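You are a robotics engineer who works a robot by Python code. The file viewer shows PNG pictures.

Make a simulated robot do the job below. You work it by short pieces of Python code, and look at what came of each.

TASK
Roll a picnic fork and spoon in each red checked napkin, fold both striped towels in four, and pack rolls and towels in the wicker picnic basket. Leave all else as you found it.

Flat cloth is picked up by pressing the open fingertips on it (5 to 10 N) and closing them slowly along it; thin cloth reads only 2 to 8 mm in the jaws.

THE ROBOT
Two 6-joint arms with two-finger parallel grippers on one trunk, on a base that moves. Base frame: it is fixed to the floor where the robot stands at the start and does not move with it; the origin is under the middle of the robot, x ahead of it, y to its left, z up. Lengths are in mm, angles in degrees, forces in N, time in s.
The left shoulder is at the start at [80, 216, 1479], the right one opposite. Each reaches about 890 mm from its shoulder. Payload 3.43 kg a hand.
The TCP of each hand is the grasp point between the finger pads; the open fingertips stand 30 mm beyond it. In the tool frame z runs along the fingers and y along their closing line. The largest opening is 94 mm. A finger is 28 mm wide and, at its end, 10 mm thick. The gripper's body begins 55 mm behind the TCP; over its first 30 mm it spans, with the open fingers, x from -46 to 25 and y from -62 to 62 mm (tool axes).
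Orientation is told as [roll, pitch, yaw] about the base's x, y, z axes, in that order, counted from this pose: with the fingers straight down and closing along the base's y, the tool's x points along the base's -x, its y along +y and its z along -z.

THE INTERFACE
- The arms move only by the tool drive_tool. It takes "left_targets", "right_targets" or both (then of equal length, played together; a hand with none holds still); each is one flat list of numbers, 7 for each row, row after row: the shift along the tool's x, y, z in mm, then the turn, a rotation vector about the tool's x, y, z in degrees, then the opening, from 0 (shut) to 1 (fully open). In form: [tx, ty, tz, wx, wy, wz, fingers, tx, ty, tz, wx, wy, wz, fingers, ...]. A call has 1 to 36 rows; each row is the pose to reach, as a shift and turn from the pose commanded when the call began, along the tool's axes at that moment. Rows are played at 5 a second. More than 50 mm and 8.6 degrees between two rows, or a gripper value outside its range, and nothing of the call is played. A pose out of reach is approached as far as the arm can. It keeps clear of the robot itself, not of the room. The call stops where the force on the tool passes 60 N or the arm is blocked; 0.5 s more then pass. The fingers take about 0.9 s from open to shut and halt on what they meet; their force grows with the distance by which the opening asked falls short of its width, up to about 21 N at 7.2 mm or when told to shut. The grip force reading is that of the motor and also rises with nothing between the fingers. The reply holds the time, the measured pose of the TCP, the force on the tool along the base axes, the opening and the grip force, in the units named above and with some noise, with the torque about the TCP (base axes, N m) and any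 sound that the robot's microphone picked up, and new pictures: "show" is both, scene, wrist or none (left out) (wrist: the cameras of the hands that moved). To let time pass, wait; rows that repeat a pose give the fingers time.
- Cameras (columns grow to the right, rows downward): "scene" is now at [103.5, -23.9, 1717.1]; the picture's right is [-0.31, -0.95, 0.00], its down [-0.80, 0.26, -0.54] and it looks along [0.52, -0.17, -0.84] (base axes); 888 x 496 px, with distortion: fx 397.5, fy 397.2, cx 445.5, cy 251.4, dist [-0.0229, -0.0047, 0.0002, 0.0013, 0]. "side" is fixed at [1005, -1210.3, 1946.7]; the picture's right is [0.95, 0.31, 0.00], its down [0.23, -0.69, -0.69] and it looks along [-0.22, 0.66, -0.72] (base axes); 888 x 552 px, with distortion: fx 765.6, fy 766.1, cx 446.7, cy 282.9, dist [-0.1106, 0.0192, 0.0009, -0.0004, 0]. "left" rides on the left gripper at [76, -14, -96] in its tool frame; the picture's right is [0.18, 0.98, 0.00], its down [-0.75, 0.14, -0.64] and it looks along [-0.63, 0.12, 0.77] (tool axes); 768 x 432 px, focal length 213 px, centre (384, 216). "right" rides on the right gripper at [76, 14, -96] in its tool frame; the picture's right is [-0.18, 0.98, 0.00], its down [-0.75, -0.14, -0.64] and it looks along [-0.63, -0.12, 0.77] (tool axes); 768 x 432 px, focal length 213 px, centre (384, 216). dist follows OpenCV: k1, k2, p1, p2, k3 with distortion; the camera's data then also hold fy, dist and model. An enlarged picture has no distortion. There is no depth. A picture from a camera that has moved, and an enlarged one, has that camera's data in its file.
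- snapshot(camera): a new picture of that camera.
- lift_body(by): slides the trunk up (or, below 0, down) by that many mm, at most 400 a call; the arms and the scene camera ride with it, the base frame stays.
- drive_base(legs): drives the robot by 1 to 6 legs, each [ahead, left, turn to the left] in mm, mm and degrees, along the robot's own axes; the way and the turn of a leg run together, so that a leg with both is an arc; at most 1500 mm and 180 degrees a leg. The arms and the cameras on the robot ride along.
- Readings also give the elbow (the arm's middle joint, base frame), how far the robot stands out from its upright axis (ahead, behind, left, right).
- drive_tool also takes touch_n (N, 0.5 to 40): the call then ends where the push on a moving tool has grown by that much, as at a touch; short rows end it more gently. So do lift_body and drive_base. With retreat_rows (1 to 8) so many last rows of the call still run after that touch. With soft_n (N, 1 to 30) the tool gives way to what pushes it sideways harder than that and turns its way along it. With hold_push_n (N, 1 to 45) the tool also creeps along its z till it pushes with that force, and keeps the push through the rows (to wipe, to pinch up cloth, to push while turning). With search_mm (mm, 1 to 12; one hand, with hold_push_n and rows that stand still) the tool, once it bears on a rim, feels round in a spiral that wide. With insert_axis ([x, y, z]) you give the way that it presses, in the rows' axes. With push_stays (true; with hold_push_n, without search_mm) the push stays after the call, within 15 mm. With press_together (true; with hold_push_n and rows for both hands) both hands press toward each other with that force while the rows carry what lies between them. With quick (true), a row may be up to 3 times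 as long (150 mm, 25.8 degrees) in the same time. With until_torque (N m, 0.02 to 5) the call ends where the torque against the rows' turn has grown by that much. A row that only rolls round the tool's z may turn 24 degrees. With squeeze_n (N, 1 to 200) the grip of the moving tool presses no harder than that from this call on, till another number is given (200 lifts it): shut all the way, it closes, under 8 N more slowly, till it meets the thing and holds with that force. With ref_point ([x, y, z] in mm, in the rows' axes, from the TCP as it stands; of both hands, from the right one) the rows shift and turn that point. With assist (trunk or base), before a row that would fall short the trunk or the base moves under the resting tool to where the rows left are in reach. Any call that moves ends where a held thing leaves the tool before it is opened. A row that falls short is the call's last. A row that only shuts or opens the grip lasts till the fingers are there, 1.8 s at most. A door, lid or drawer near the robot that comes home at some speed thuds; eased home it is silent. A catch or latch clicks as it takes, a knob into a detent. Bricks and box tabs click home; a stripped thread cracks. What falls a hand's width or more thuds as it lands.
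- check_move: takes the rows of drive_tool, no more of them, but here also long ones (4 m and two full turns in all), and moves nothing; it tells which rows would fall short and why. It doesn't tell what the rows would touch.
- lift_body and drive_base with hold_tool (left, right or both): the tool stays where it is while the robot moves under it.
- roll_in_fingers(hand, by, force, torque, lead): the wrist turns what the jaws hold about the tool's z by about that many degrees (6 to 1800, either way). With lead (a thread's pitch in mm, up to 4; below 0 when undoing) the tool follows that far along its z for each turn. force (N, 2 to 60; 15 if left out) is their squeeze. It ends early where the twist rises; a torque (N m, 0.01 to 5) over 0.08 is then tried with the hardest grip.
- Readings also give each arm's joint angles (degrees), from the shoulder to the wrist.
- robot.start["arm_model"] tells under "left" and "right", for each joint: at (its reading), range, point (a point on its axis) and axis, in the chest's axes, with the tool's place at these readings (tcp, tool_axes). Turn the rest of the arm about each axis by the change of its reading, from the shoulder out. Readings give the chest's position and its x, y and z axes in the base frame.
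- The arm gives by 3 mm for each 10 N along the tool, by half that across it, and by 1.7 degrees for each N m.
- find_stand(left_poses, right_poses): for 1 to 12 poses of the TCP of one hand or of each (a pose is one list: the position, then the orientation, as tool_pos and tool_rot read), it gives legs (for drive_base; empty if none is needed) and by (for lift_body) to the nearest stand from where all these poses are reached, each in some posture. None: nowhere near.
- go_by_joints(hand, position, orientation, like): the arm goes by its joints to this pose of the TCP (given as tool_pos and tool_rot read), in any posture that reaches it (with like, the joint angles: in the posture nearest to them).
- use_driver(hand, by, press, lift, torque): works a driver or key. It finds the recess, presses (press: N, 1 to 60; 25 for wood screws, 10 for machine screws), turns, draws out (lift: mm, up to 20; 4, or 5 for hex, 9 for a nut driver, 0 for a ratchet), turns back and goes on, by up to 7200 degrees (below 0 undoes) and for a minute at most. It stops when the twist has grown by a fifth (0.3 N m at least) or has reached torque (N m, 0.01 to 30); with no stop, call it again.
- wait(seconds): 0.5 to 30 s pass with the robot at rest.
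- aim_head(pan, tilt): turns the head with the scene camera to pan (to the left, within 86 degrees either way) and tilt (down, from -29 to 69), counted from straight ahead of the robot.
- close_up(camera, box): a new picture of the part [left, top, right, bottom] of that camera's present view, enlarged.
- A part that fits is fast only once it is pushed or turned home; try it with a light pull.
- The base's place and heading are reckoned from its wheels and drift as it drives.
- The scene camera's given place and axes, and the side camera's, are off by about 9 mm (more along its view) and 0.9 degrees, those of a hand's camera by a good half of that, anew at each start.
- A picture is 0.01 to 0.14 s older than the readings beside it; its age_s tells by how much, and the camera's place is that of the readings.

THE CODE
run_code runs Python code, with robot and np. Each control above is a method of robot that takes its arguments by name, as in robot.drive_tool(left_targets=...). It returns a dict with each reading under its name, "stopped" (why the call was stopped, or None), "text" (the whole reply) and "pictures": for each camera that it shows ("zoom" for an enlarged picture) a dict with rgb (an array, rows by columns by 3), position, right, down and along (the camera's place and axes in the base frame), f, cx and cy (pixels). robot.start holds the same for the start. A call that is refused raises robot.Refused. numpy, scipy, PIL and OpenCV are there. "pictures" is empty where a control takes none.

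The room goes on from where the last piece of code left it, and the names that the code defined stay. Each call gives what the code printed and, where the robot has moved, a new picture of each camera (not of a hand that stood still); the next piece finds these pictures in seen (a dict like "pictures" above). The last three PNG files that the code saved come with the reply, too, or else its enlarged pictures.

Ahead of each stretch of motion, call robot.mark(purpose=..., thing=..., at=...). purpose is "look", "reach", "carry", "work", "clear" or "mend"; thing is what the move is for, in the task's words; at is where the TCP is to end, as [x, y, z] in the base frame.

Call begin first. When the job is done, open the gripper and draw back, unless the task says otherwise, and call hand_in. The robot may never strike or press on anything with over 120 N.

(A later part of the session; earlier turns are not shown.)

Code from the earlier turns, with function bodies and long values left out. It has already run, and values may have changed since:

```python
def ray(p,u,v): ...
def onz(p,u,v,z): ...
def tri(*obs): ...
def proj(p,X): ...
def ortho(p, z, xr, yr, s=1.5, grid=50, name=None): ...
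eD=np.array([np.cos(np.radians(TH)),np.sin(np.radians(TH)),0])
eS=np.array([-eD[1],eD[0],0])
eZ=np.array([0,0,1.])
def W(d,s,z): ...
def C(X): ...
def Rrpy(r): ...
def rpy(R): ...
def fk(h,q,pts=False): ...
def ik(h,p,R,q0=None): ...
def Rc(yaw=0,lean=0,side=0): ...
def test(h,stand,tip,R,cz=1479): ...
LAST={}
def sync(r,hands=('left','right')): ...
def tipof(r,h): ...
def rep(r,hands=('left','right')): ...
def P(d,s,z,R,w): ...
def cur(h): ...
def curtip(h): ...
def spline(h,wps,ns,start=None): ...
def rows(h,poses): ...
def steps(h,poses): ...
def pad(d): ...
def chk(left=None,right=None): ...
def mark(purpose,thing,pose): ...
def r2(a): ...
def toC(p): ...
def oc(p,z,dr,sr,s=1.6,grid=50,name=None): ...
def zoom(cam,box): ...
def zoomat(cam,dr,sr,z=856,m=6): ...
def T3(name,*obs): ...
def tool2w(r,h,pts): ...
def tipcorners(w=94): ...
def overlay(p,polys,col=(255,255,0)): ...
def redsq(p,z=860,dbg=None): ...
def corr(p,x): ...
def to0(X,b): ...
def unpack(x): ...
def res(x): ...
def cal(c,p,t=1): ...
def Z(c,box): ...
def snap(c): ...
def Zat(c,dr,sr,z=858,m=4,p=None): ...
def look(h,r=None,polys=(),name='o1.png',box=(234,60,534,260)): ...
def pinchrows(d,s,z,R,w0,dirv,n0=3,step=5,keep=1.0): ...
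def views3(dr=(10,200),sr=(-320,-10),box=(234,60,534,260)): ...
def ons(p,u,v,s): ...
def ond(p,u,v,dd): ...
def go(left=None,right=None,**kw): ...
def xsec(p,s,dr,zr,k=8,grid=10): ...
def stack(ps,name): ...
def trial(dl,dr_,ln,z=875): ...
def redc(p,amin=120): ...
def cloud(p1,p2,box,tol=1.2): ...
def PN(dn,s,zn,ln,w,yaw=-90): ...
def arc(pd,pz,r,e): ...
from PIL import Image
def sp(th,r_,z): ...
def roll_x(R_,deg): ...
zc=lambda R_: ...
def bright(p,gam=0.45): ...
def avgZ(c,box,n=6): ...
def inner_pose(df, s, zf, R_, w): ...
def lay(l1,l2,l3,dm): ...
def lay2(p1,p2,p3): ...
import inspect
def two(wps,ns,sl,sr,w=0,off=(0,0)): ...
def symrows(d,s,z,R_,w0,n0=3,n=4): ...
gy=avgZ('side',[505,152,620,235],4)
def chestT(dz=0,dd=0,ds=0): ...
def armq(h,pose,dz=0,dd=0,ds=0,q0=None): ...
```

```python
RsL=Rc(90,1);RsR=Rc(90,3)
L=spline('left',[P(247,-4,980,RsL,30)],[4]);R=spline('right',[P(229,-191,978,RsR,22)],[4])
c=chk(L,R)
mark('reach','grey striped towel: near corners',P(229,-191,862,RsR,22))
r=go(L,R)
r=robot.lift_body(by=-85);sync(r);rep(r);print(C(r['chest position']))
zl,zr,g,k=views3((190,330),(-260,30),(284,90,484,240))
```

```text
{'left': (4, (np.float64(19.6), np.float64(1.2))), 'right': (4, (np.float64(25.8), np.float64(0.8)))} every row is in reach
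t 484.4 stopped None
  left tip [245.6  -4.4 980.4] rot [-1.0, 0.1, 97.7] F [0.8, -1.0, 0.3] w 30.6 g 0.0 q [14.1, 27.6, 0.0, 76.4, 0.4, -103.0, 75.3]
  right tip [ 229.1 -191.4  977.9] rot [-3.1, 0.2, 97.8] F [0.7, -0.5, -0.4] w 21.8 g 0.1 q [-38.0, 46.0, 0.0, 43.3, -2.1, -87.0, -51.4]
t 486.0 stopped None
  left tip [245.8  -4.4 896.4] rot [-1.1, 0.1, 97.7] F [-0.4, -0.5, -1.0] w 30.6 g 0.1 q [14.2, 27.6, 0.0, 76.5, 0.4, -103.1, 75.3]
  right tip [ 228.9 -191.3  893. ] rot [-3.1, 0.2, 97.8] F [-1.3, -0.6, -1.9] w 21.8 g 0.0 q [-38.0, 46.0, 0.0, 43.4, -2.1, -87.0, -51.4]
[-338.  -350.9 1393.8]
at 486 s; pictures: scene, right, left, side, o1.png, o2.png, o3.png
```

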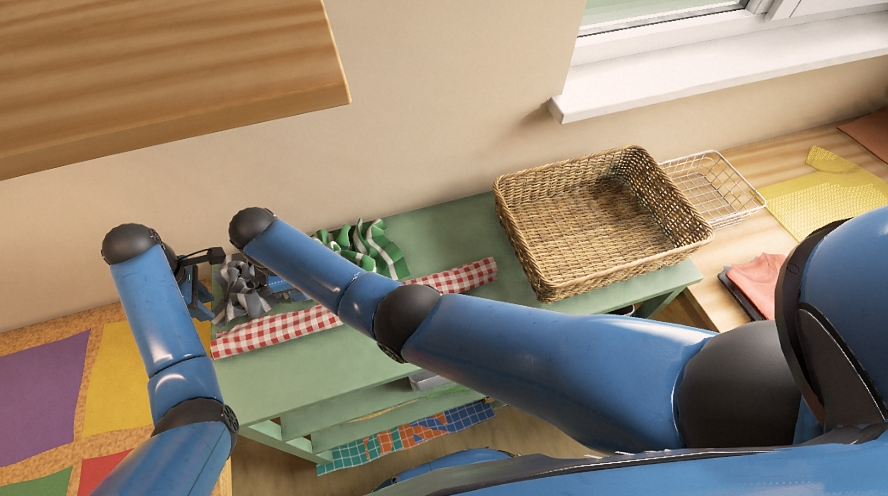

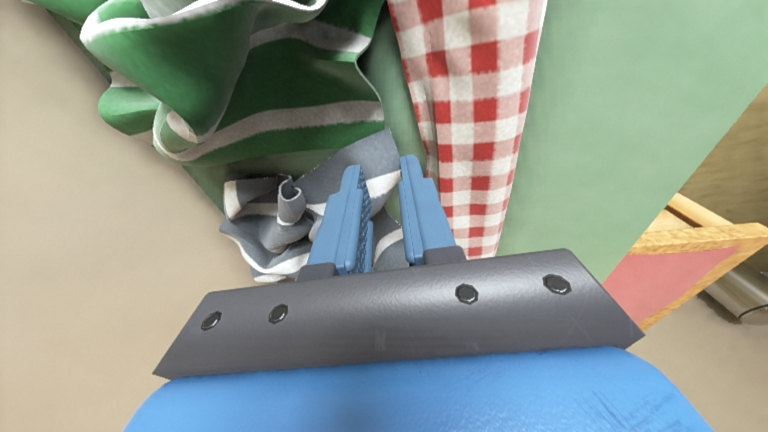

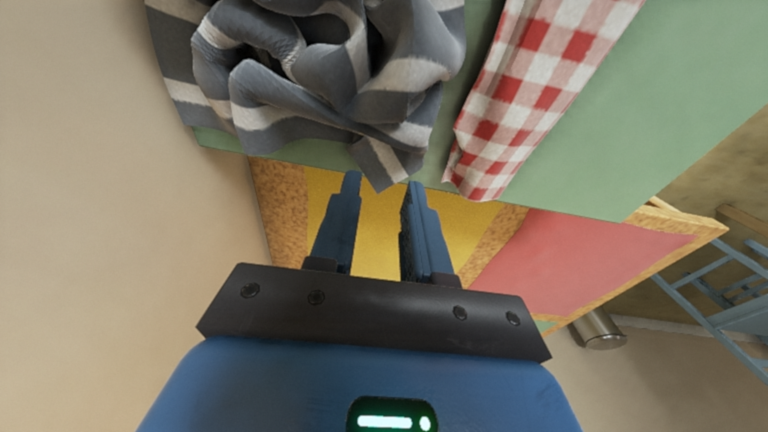

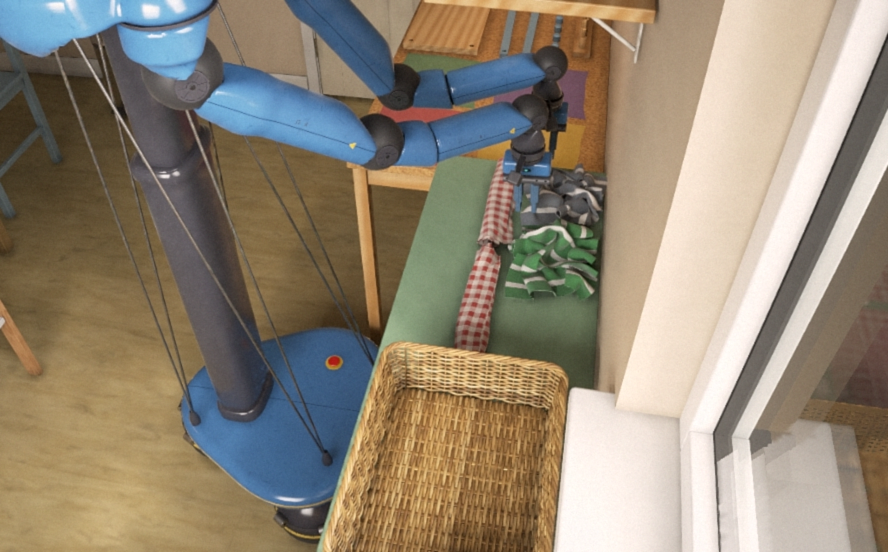

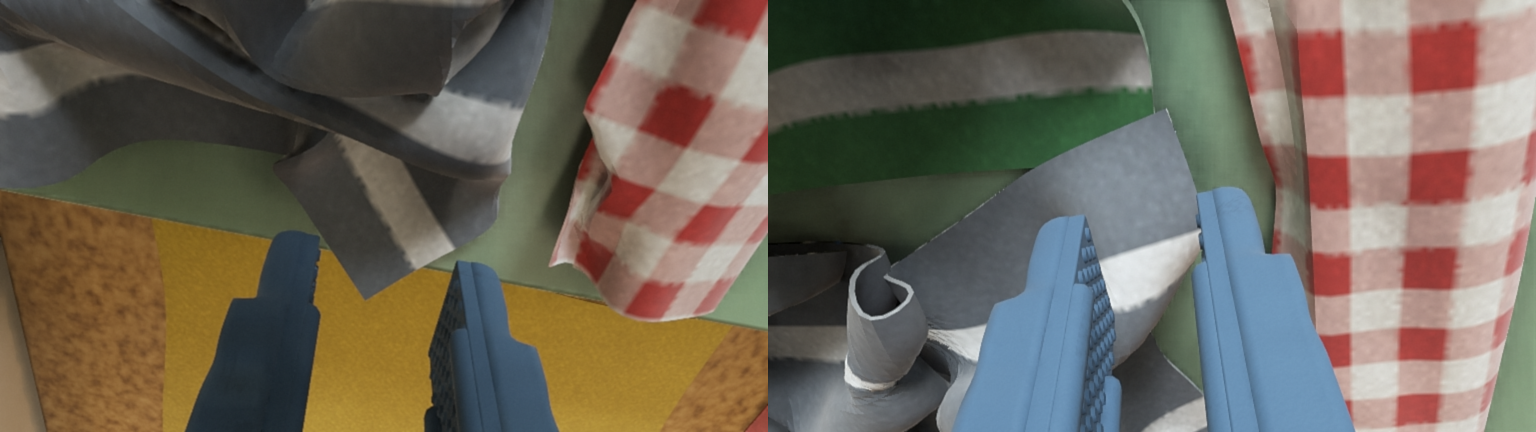

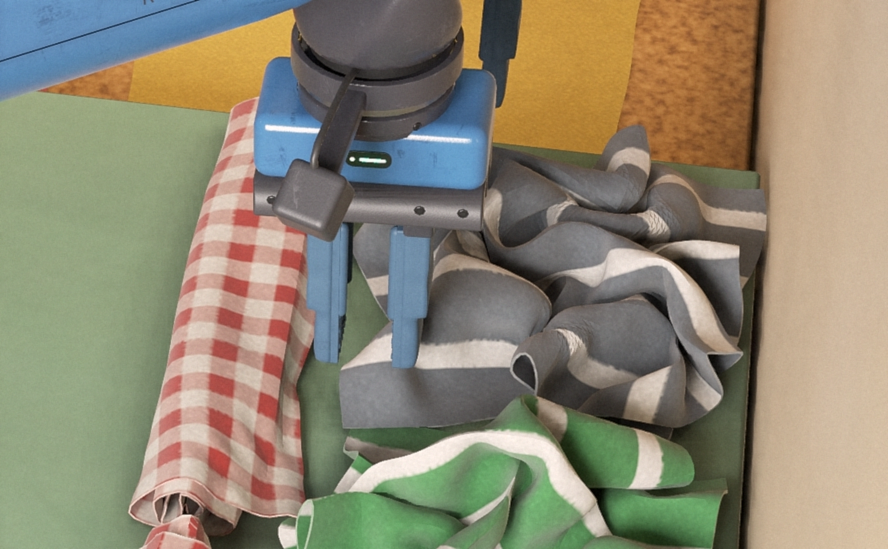

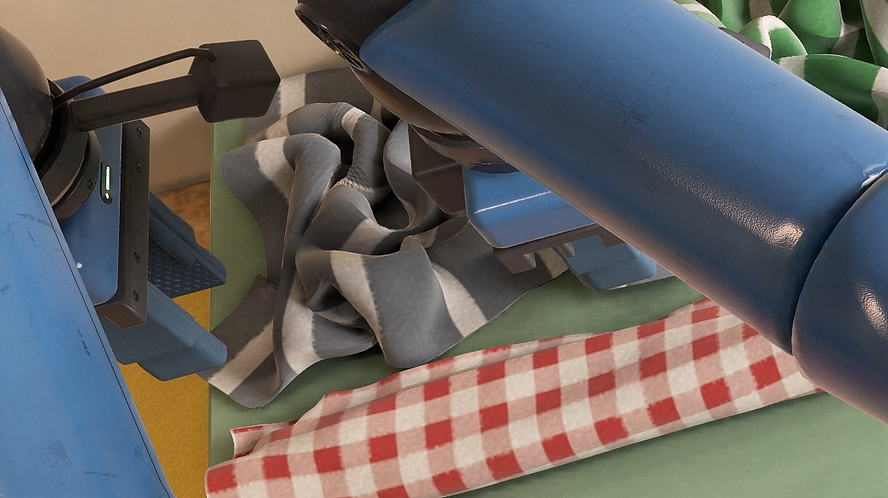

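```python
ml=oc(zl,862,(190,300),(-70,30),5,10);mr=oc(zr,862,(190,300),(-250,-150),5,10)
Image.fromarray((255*(np.hstack([ml,mr])/255.)**0.65).astype(np.uint8)).save('o1.png')
T3('R corner',(zr,1168-768,109),(g,343,427))
T3('R stripe',(zr,1200-768,232),(g,340,369))
T3('L corner',(zl,366,298),(gy,311,57))
T3('L edge fold',(zl,275,163),(k,258,275))
T3('L ridge',(zl,400,158),(k,281,330))
```

```text
R corner [ 222.7 -211.9  860.3] [0.5, 0.5]
R stripe [ 218.4 -183.8  869.2] [1.3, 1.3]
L corner [246.5  19.2 863.8] [0.1, 0.1]
L edge fold [276.5 -21.2 870.5] [0.6, 0.6]
L ridge [245.8 -28.6 867.1] [1.6, 1.6]
at 486 s; pictures: o1.png
```

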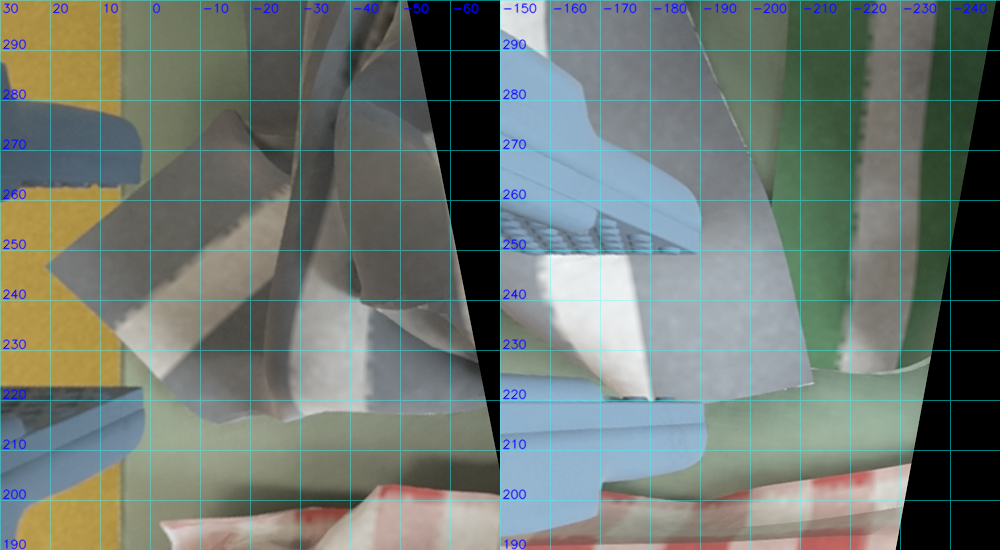

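```python
RsL=Rc(90,0);RsR=Rc(90,3)
L=spline('left',[P(246.8,-4,866,RsL,32)],[2]);R=spline('right',[P(227.7,-188,865.5,RsR,25)],[2])
r=go(L,R)
Lp=pinchrows(246.8,-4,865,RsL,32,(1,0),n0=4,step=6,keep=0.05);Rp=pinchrows(227.7,-188,864.8,RsR,25,(1,0),n0=4,step=4.5)
print(len(Lp),len(Rp))
r=go(Lp+[Lp[-1]],Rp+[Rp[-1]],hold_push_n=6)
zl,zr,g,k=views3((190,330),(-260,30),(304,110,464,220))
```

```text
t 487.2 stopped None
  left tip [246.5  -4.4 865.2] rot [-0.1, -0.2, 97.7] F [-0.6, -0.1, -0.9] w 30.6 g 0.0 q [13.9, 28.0, 0.0, 70.3, -0.2, -98.1, 75.5]
  right tip [ 227.6 -187.9  865.4] rot [-3.2, -0.2, 97.8] F [0.8, -1.7, -1.0] w 24.8 g 0.2 q [-38.2, 47.7, 0.0, 35.1, -1.9, -80.1, -51.0]
9 9
t 489.8 stopped None
  left tip [246.2  -4.2 861.4] rot [0.1, -0.1, 97.7] F [-0.9, -0.7, 7.4] w 2.3 g 21.2 q [13.9, 28.4, 0.0, 68.7, -0.1, -97.3, 75.4]
  right tip [ 236.4 -187.4  862. ] rot [-3.1, -0.2, 97.7] F [-2.8, -1.8, 5.7] w 2.9 g 6.9 q [-37.7, 53.4, 0.0, 22.8, -1.8, -73.8, -51.3]
at 490 s; pictures: scene, right, left, side, o1.png, o2.png, o3.png
```

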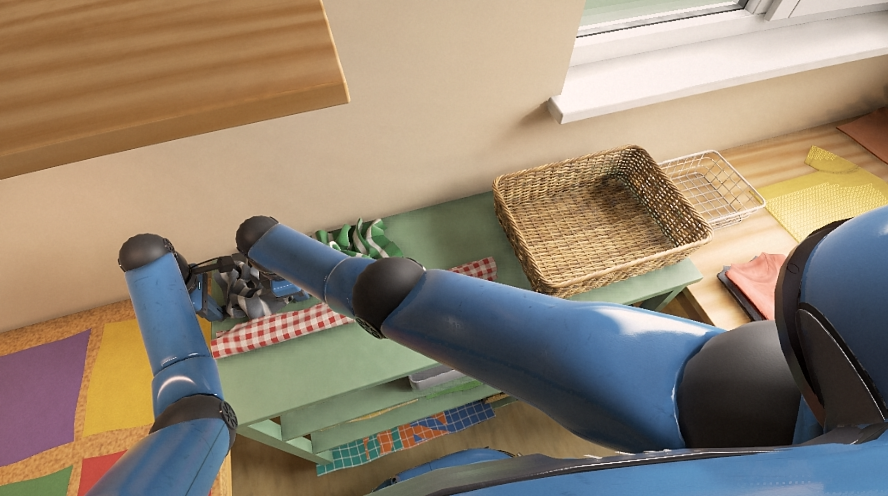

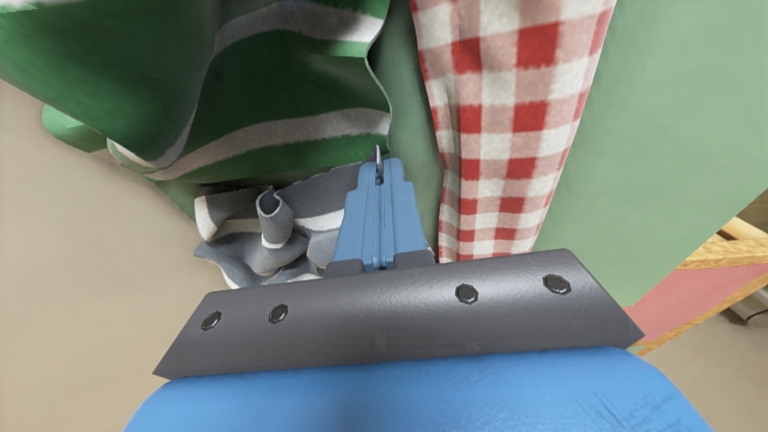

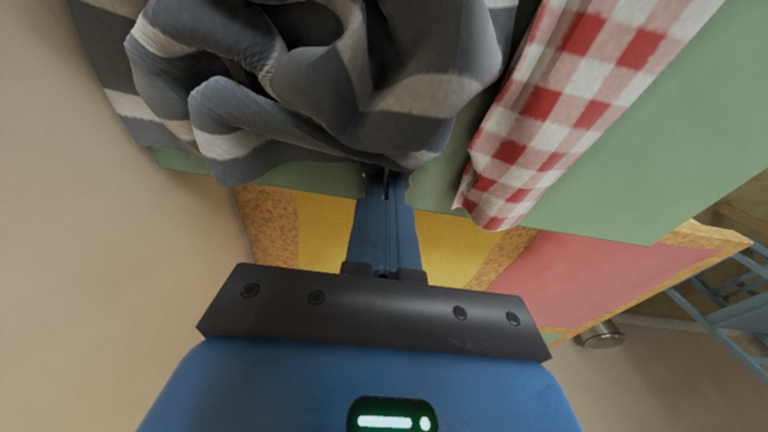

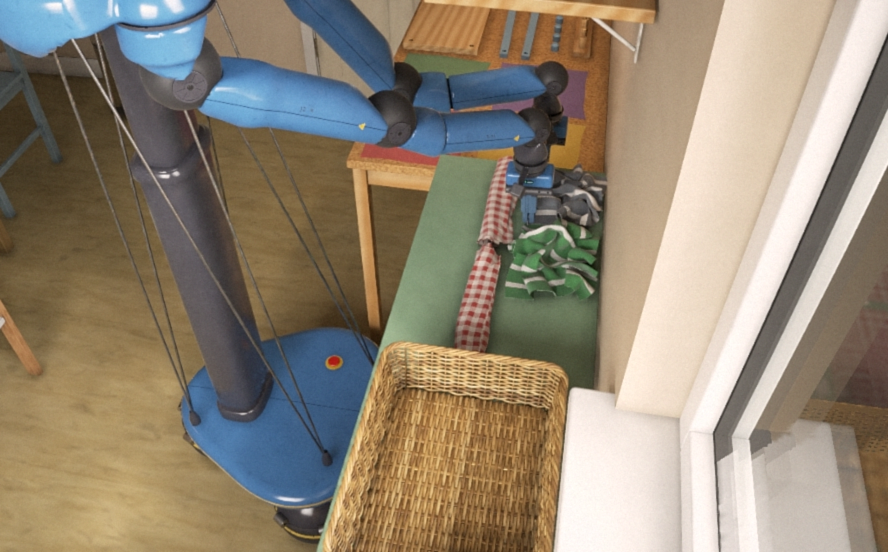

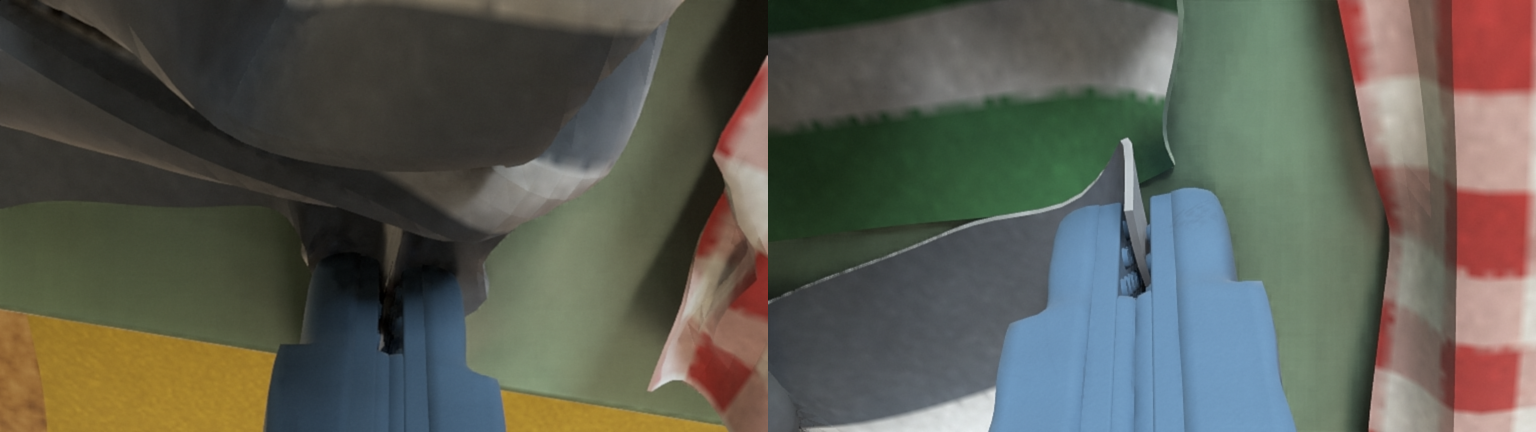

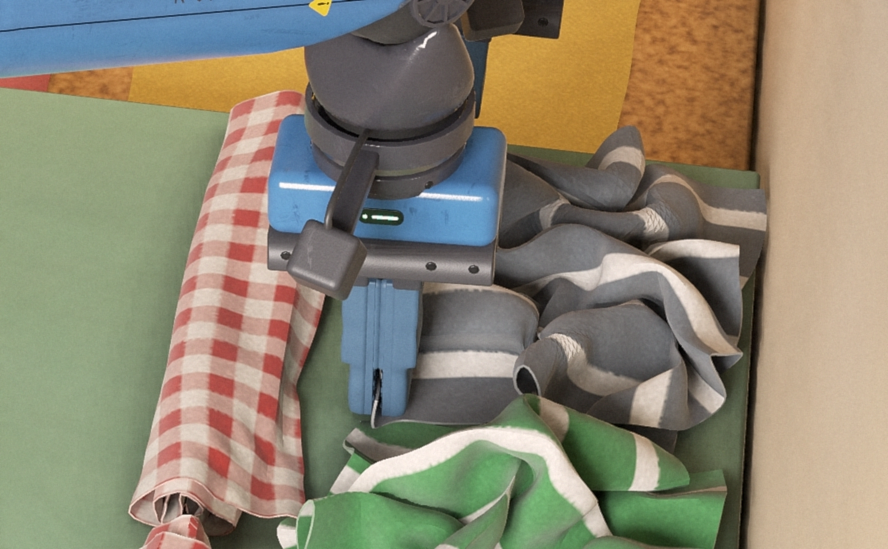

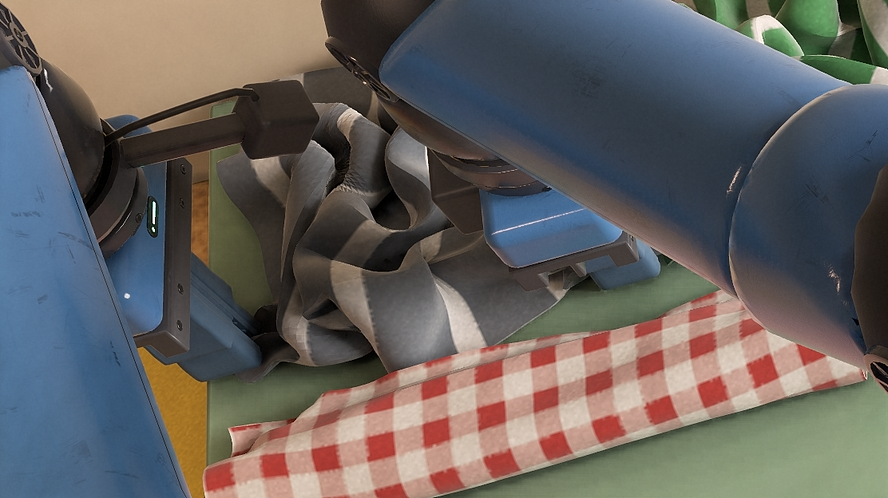

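```python
mark('work','grey striped towel: lift and shake out',P(235,-4,1150,Rc(90,45),0))
r=robot.lift_body(by=85);sync(r);rep(r)
if r['left_width']>1 and r['right_width']>1:
    L=spline('left',[P(246,-4,1000,Rc(90,10),0),P(246,-4,1070,Rc(90,28),0)],[3,3])
    R=spline('right',[P(240,-212,1000,Rc(90,12),0),P(244,-255,1070,Rc(90,28),0)],[3,3])
    c=chk(L,R)
    if 'every row' in c['text']: r=go(L,R)
g=Zat('side',(150,390),(-400,20),z=[860,1100]);Image.fromarray(g['rgb']).save('o2.png')
k=Zat('scene',(150,390),(-400,20),z=[860,1100]);Image.fromarray(k['rgb']).save('o3.png')
```

```text
t 491.4 stopped None
  left tip [247.2  -3.8 941.5] rot [0.1, 0.0, 97.6] F [0.3, -1.9, -1.0] w 2.3 g 20.5 q [14.0, 28.4, 0.0, 68.2, -0.1, -96.6, 75.4]
  right tip [ 237.4 -188.   943.2] rot [-3.0, -0.2, 97.8] F [0.2, 0.3, -0.6] w 2.7 g 6.9 q [-37.6, 53.5, 0.0, 22.1, -1.8, -73.1, -51.4]
{'left': (6, (np.float64(23.5), np.float64(6.0))), 'right': (6, (np.float64(29.0), np.float64(5.3)))} every row is in reach
t 493.5 stopped None
  left tip [ 245.4   -4.4 1070.4] rot [-27.9, -0.1, 98.0] F [0.6, -1.3, -0.7] w 2.3 g 21.1 q [17.7, 14.8, 0.0, 108.0, 8.2, -95.9, 74.9]
  right tip [ 244.  -255.3 1070.1] rot [-28.0, 0.1, 97.8] F [-0.9, -1.1, -0.6] w 2.7 g 6.7 q [-38.1, 26.8, 0.0, 89.2, -17.2, -93.3, -55.8]
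at 494 s; pictures: scene, right, left, side, o2.png, o3.png
```

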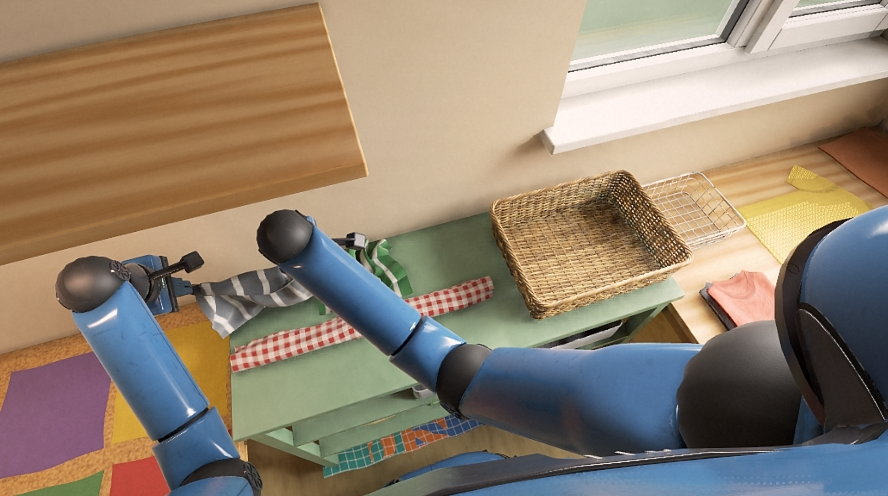

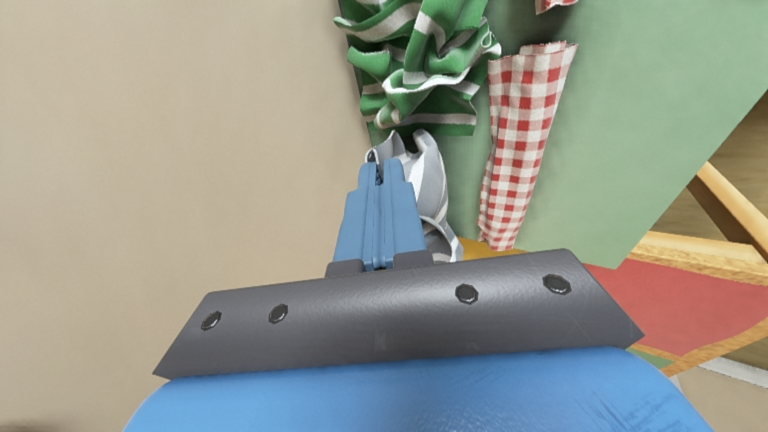

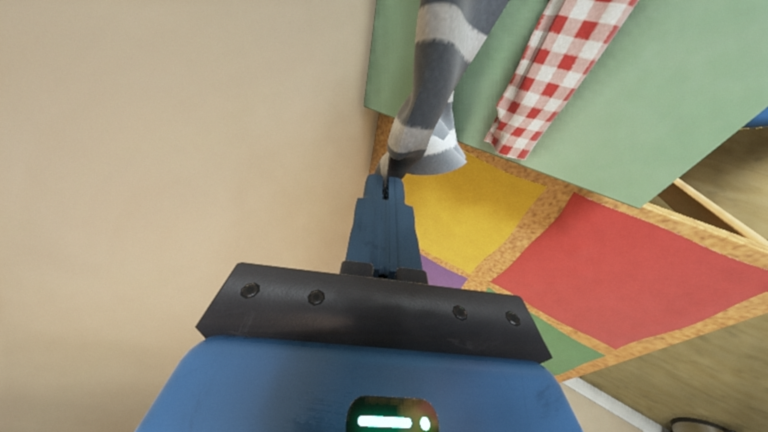

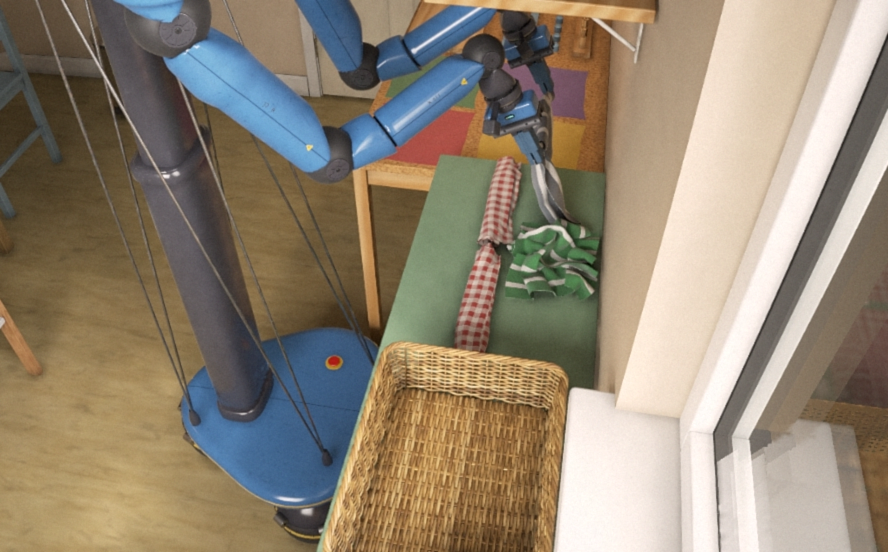

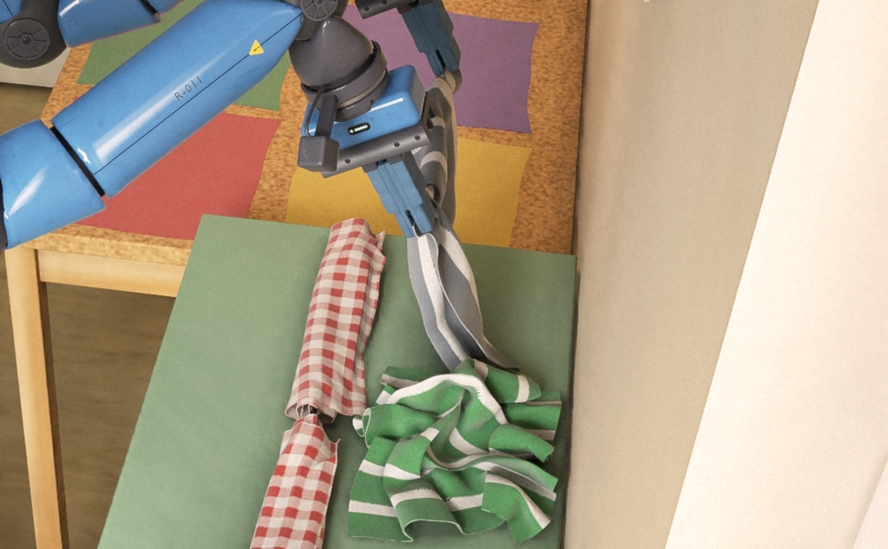

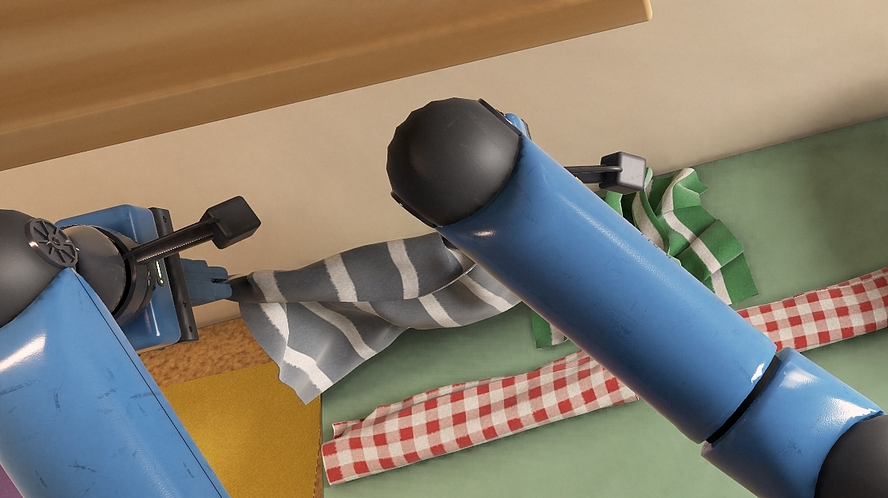

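```python
L=spline('left',[P(225,-6,1150,Rc(90,47),0)],[5])
R=spline('right',[P(225,-300,1150,Rc(90,47),0)],[5])
c=chk(L,R)
if 'every row' in c['text']: r=go(L,R)
g=Zat('side',(150,390),(-400,20),z=[860,1170]);Image.fromarray(g['rgb']).save('o2.png')
k=Zat('scene',(150,390),(-400,20),z=[860,1170]);Image.fromarray(k['rgb']).save('o3.png')
```

```text
{'left': (5, (np.float64(16.1), np.float64(3.8))), 'right': (5, (np.float64(18.4), np.float64(3.8)))} every row is in reach
t 495.7 stopped None
  left tip [ 225.    -6.6 1150.1] rot [-47.0, 0.3, 98.1] F [-1.2, -1.5, -2.2] w 2.3 g 20.7 q [21.8, 6.6, 0.0, 126.0, 16.0, -87.8, 74.2]
  right tip [ 225.4 -299.5 1150.4] rot [-46.8, 0.0, 97.5] F [-1.0, -0.6, 0.9] w 2.7 g 6.6 q [-40.3, 16.4, 0.0, 112.3, -28.6, -89.9, -59.2]
at 497 s; pictures: scene, right, left, side, o2.png, o3.png
```

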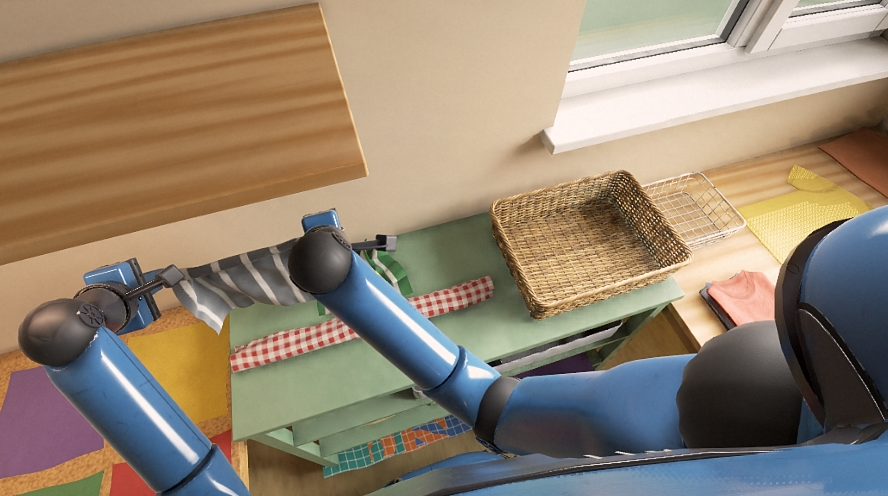

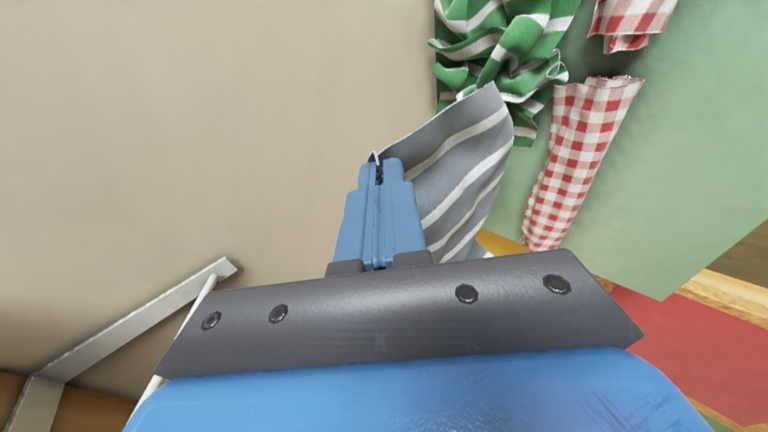

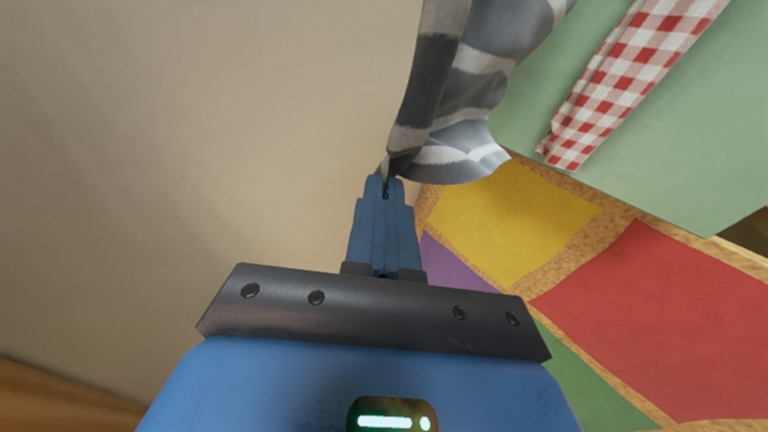

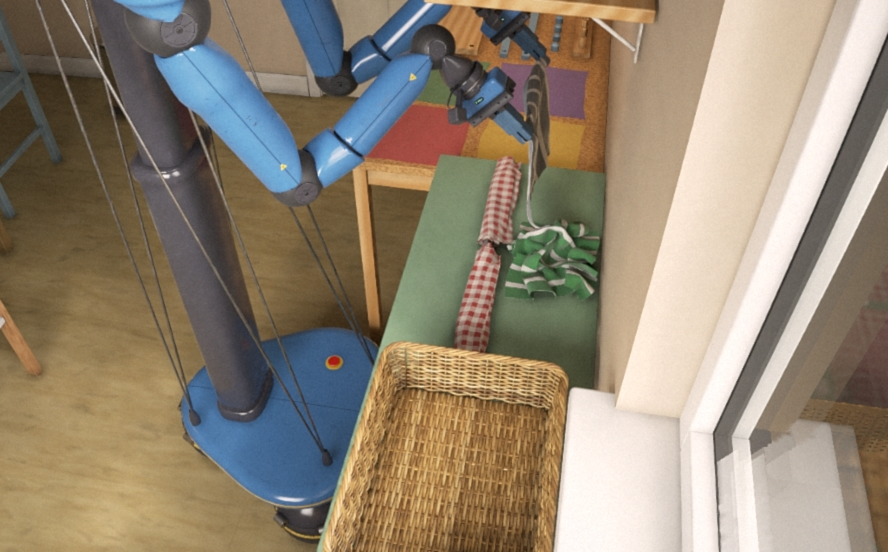

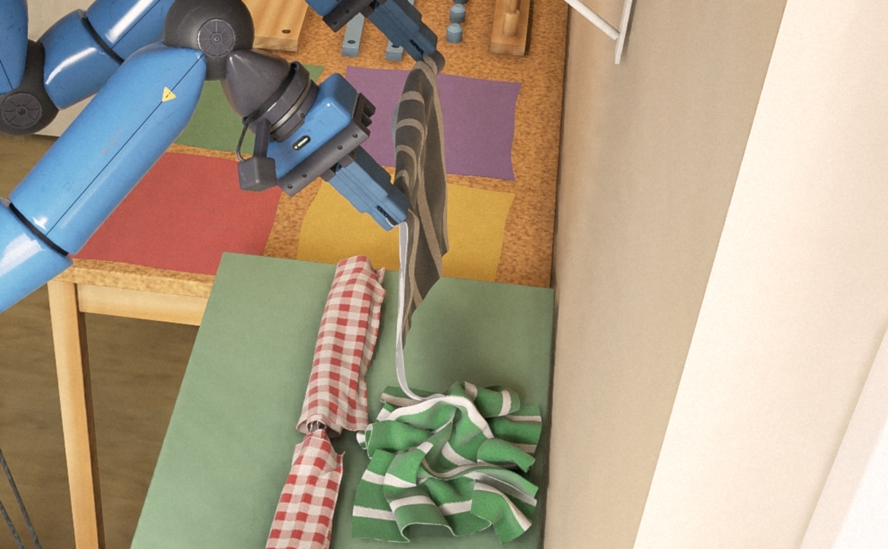

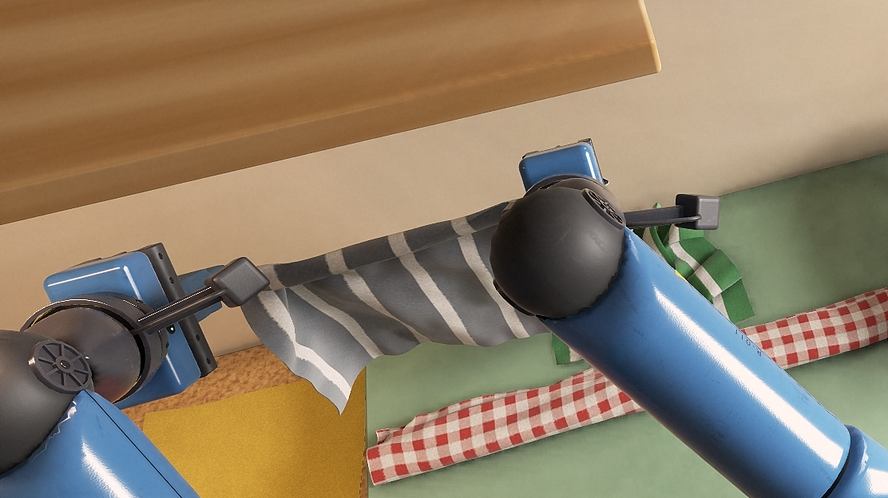

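```python
k=avgZ('scene',[150,215,330,345],3);Image.fromarray(bright(k,0.7)).save('o1.png')
zr=Z('right',(350,60,560,280));zl=Z('left',(350,0,600,200));Image.fromarray(np.hstack([bright(zl,0.7),zr['rgb']])).save('o3.png')
g=avgZ('side',[490,40,590,240],3);Image.fromarray(bright(g,0.7)).save('o2.png')
```

```text
at 499 s; pictures: o1.png, o3.png, o2.png
```

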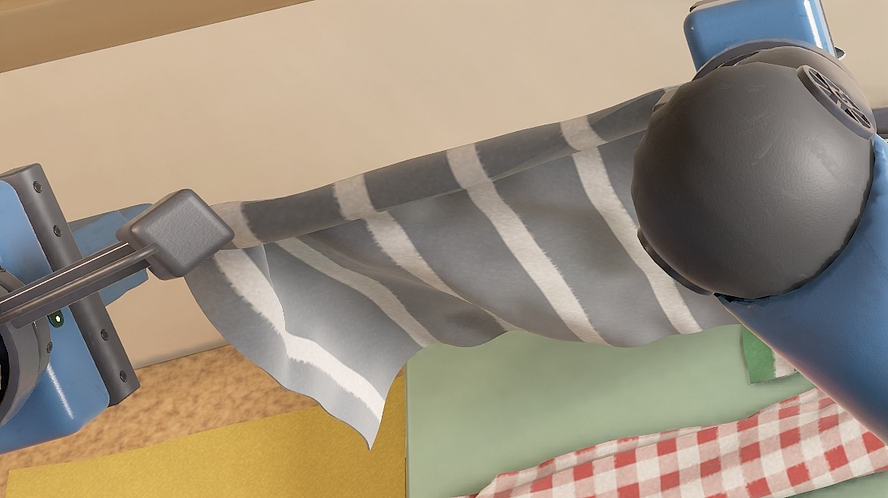

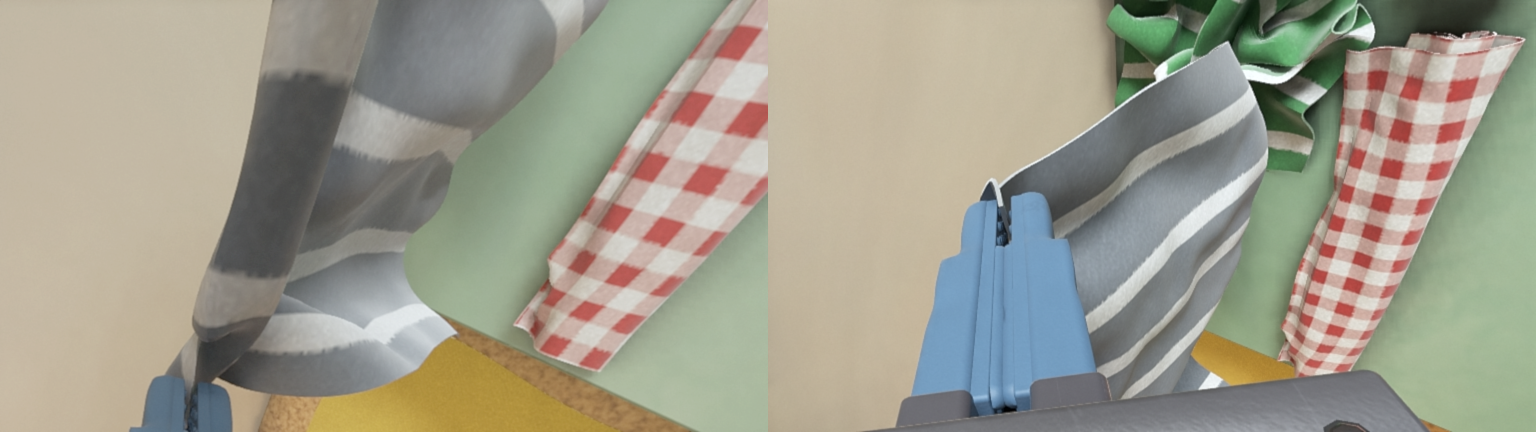

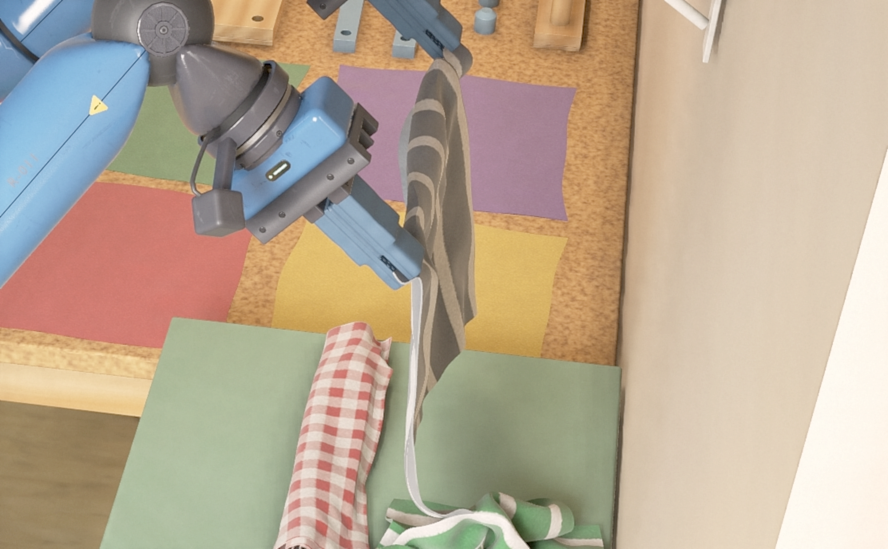

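```python
def ond_(p,u,v,d):
    o,v_=ray(p,u,v);o=C(o);v_=np.array([v_@eD,v_@eS,v_[2]]);return o+v_*(d-o[0])/v_[0]
pts=[(240,222),(353,198),(465,166),(580,134)]
for u,v in pts: print(ond_(k,u,v,222).round(1),ond_(k,u,v,212).round(1))
T3('BL corner',(k,371,450),(zl,455,335))
T3('BR corner',(zr,1228-768,42),(g,440,518))
T3('stripe2 top edge',(k,250,245),(zl,282,297))
T3('stripe3 top edge',(k,362,217),(zl,372,20))
```

```text
[ 222.  -48. 1140.] [ 212.   -55.1 1152.7]
[ 222.   -94.7 1136.8] [ 212.  -100.7 1149.5]
[ 222.  -144.9 1139.4] [ 212.  -149.8 1152.1]
[ 222.  -197.1 1141.5] [ 212.  -200.9 1154.2]
BL corner [222.2   3.2 907.5] [0.5, 0.5]
BR corner [ 261.7 -304.7  937.5] [2.1, 2.1]
stripe2 top edge [ 219.9  -44.6 1124.9] [0.3, 0.3]
stripe3 top edge [ 205.7 -102.4 1145.3] [1.6, 1.6]
at 499 s; pictures: none, as the robot has not moved
```

```python
L=spline('left',[P(165,-14,1152,Rc(90,43),0),P(132,-16,1140,Rc(90,38),0),P(128,-16,1114,Rc(90,33),0)],[4,3,3])
R=spline('right',[P(165,-330,1152,Rc(90,43),0),P(132,-337,1140,Rc(90,38),0),P(128,-337,1114,Rc(90,33),0)],[4,3,3])
c=chk(L,R)
mark('work','grey striped towel: fold in half',P(115,-16,872,Rc(90,-20),0))
if 'every row' in c['text']: r=go(L,R)
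g=Zat('side',(50,200),(-400,20),z=[860,1130]);Image.fromarray(g['rgb']).save('o2.png')
k=Zat('scene',(50,200),(-400,20),z=[860,1130]);Image.fromarray(k['rgb']).save('o3.png')
```

```text
{'left': (10, (np.float64(16.7), np.float64(1.7))), 'right': (10, (np.float64(19.2), np.float64(1.7)))} every row is in reach
t 501.4 stopped None
  left tip [ 127.6  -19.4 1115.1] rot [-33.1, 0.7, 97.4] F [1.0, -9.2, -1.4] w 2.3 g 21.4 q [24.2, -0.7, 0.0, 135.2, 14.3, -103.7, 72.5]
  right tip [ 127.3 -335.  1114.9] rot [-33.0, -0.5, 97.9] F [-2.2, 6.8, -0.2] w 2.6 g 6.5 q [-41.4, 7.6, 0.0, 125.0, -21.8, -105.4, -59.1]
at 502 s; pictures: scene, right, left, side, o2.png, o3.png
```

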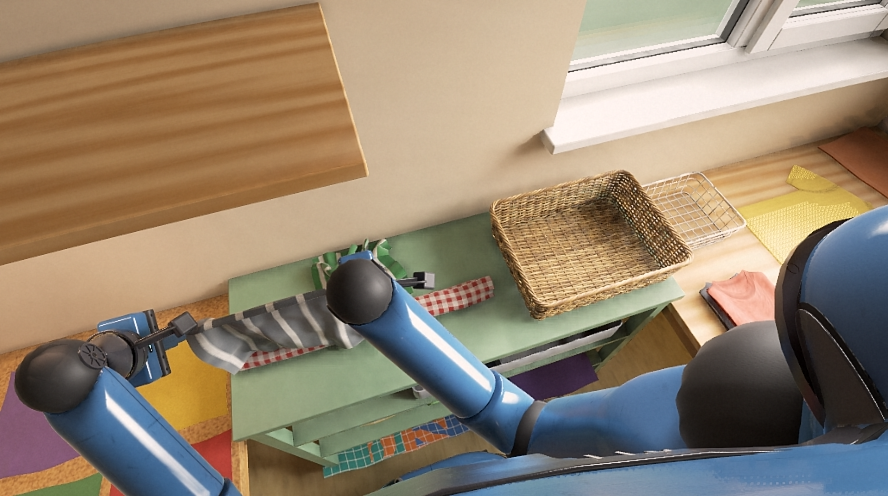

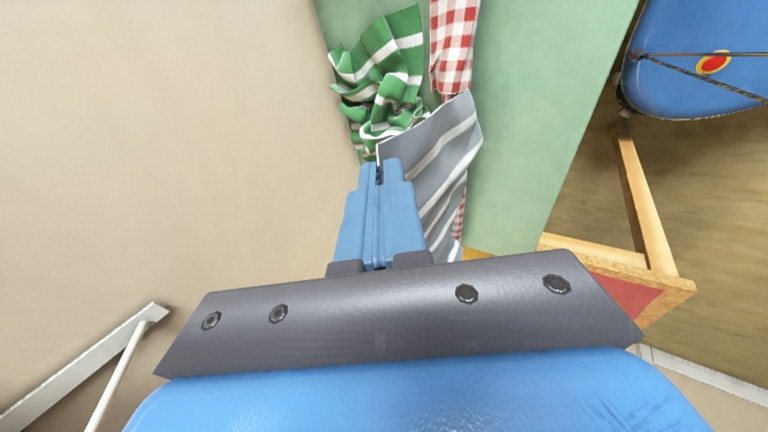

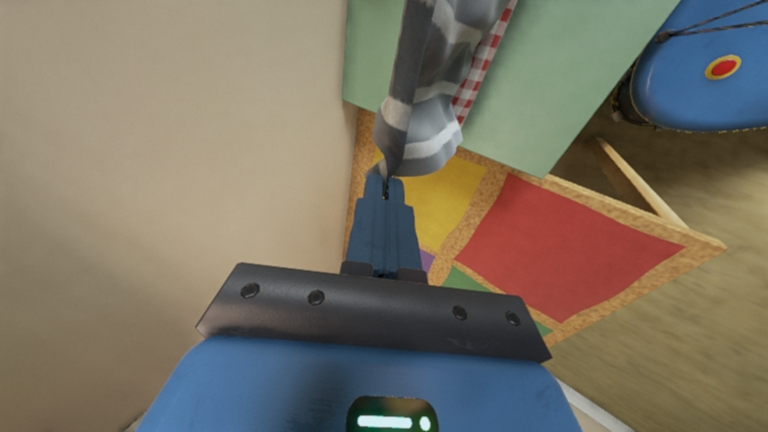

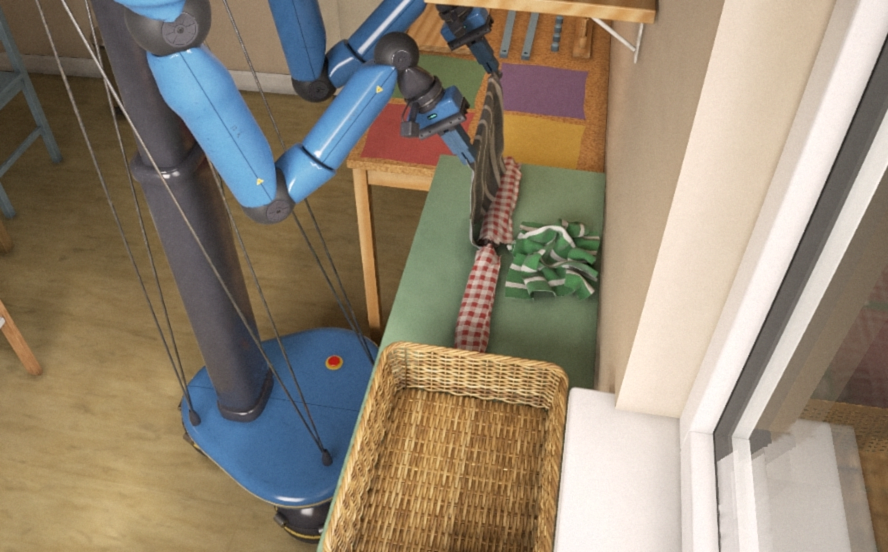

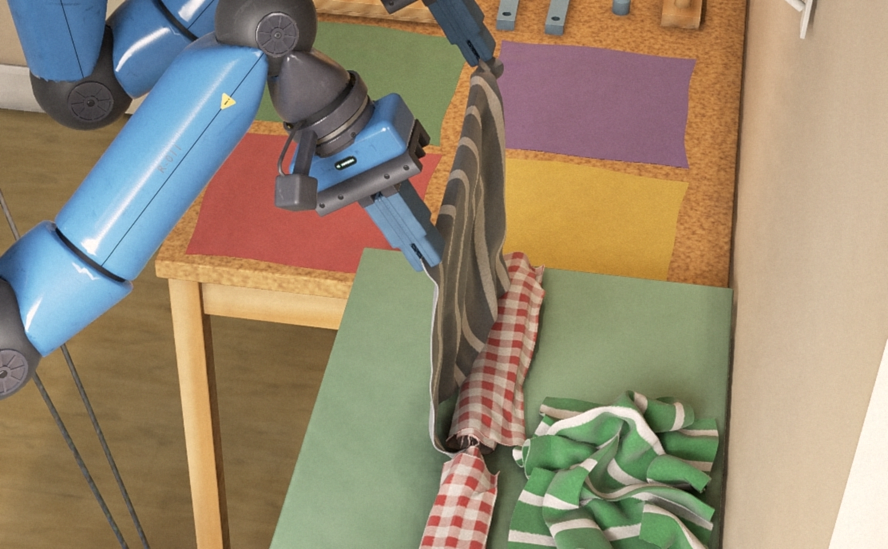

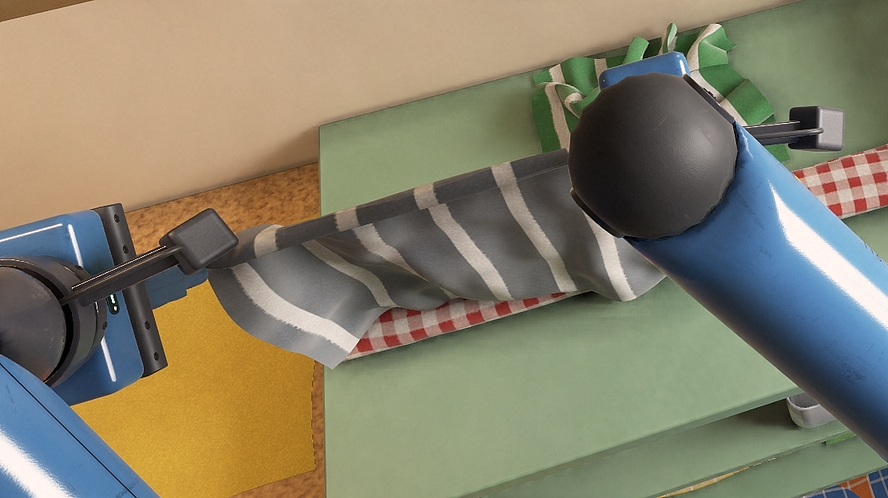

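```python
L,R=two([(92,0,1102,30),(58,0,1072,24),(25,0,1028,15),(-3,0,989,8)],[2,2,3,3],-21,-332)
c=chk(L,R)
if 'every row' in c['text']: r=go(L,R)
g=Zat('side',(-10,200),(-400,20),z=[860,1000]);Image.fromarray(g['rgb']).save('o2.png')
k=Zat('scene',(-10,200),(-400,20),z=[860,1000]);Image.fromarray(k['rgb']).save('o3.png')
```

```text
{'left': (10, (np.float64(21.6), np.float64(3.0))), 'right': (10, (np.float64(21.6), np.float64(3.0)))} every row is in reach
t 504.7 stopped None
  left tip [ -3.2 -22.9 989.3] rot [-8.3, 0.0, 98.0] F [0.3, -2.5, -0.3] w 2.3 g 21.0 q [26.2, -14.2, 0.0, 129.8, 3.9, -108.1, 65.0]
  right tip [  -3.3 -331.8  989. ] rot [-8.0, -0.2, 97.7] F [-0.2, 1.4, -0.6] w 2.6 g 5.9 q [-46.2, -2.7, 0.0, 118.9, -6.1, -110.4, -45.7]
at 505 s; pictures: scene, right, left, side, o2.png, o3.png
```

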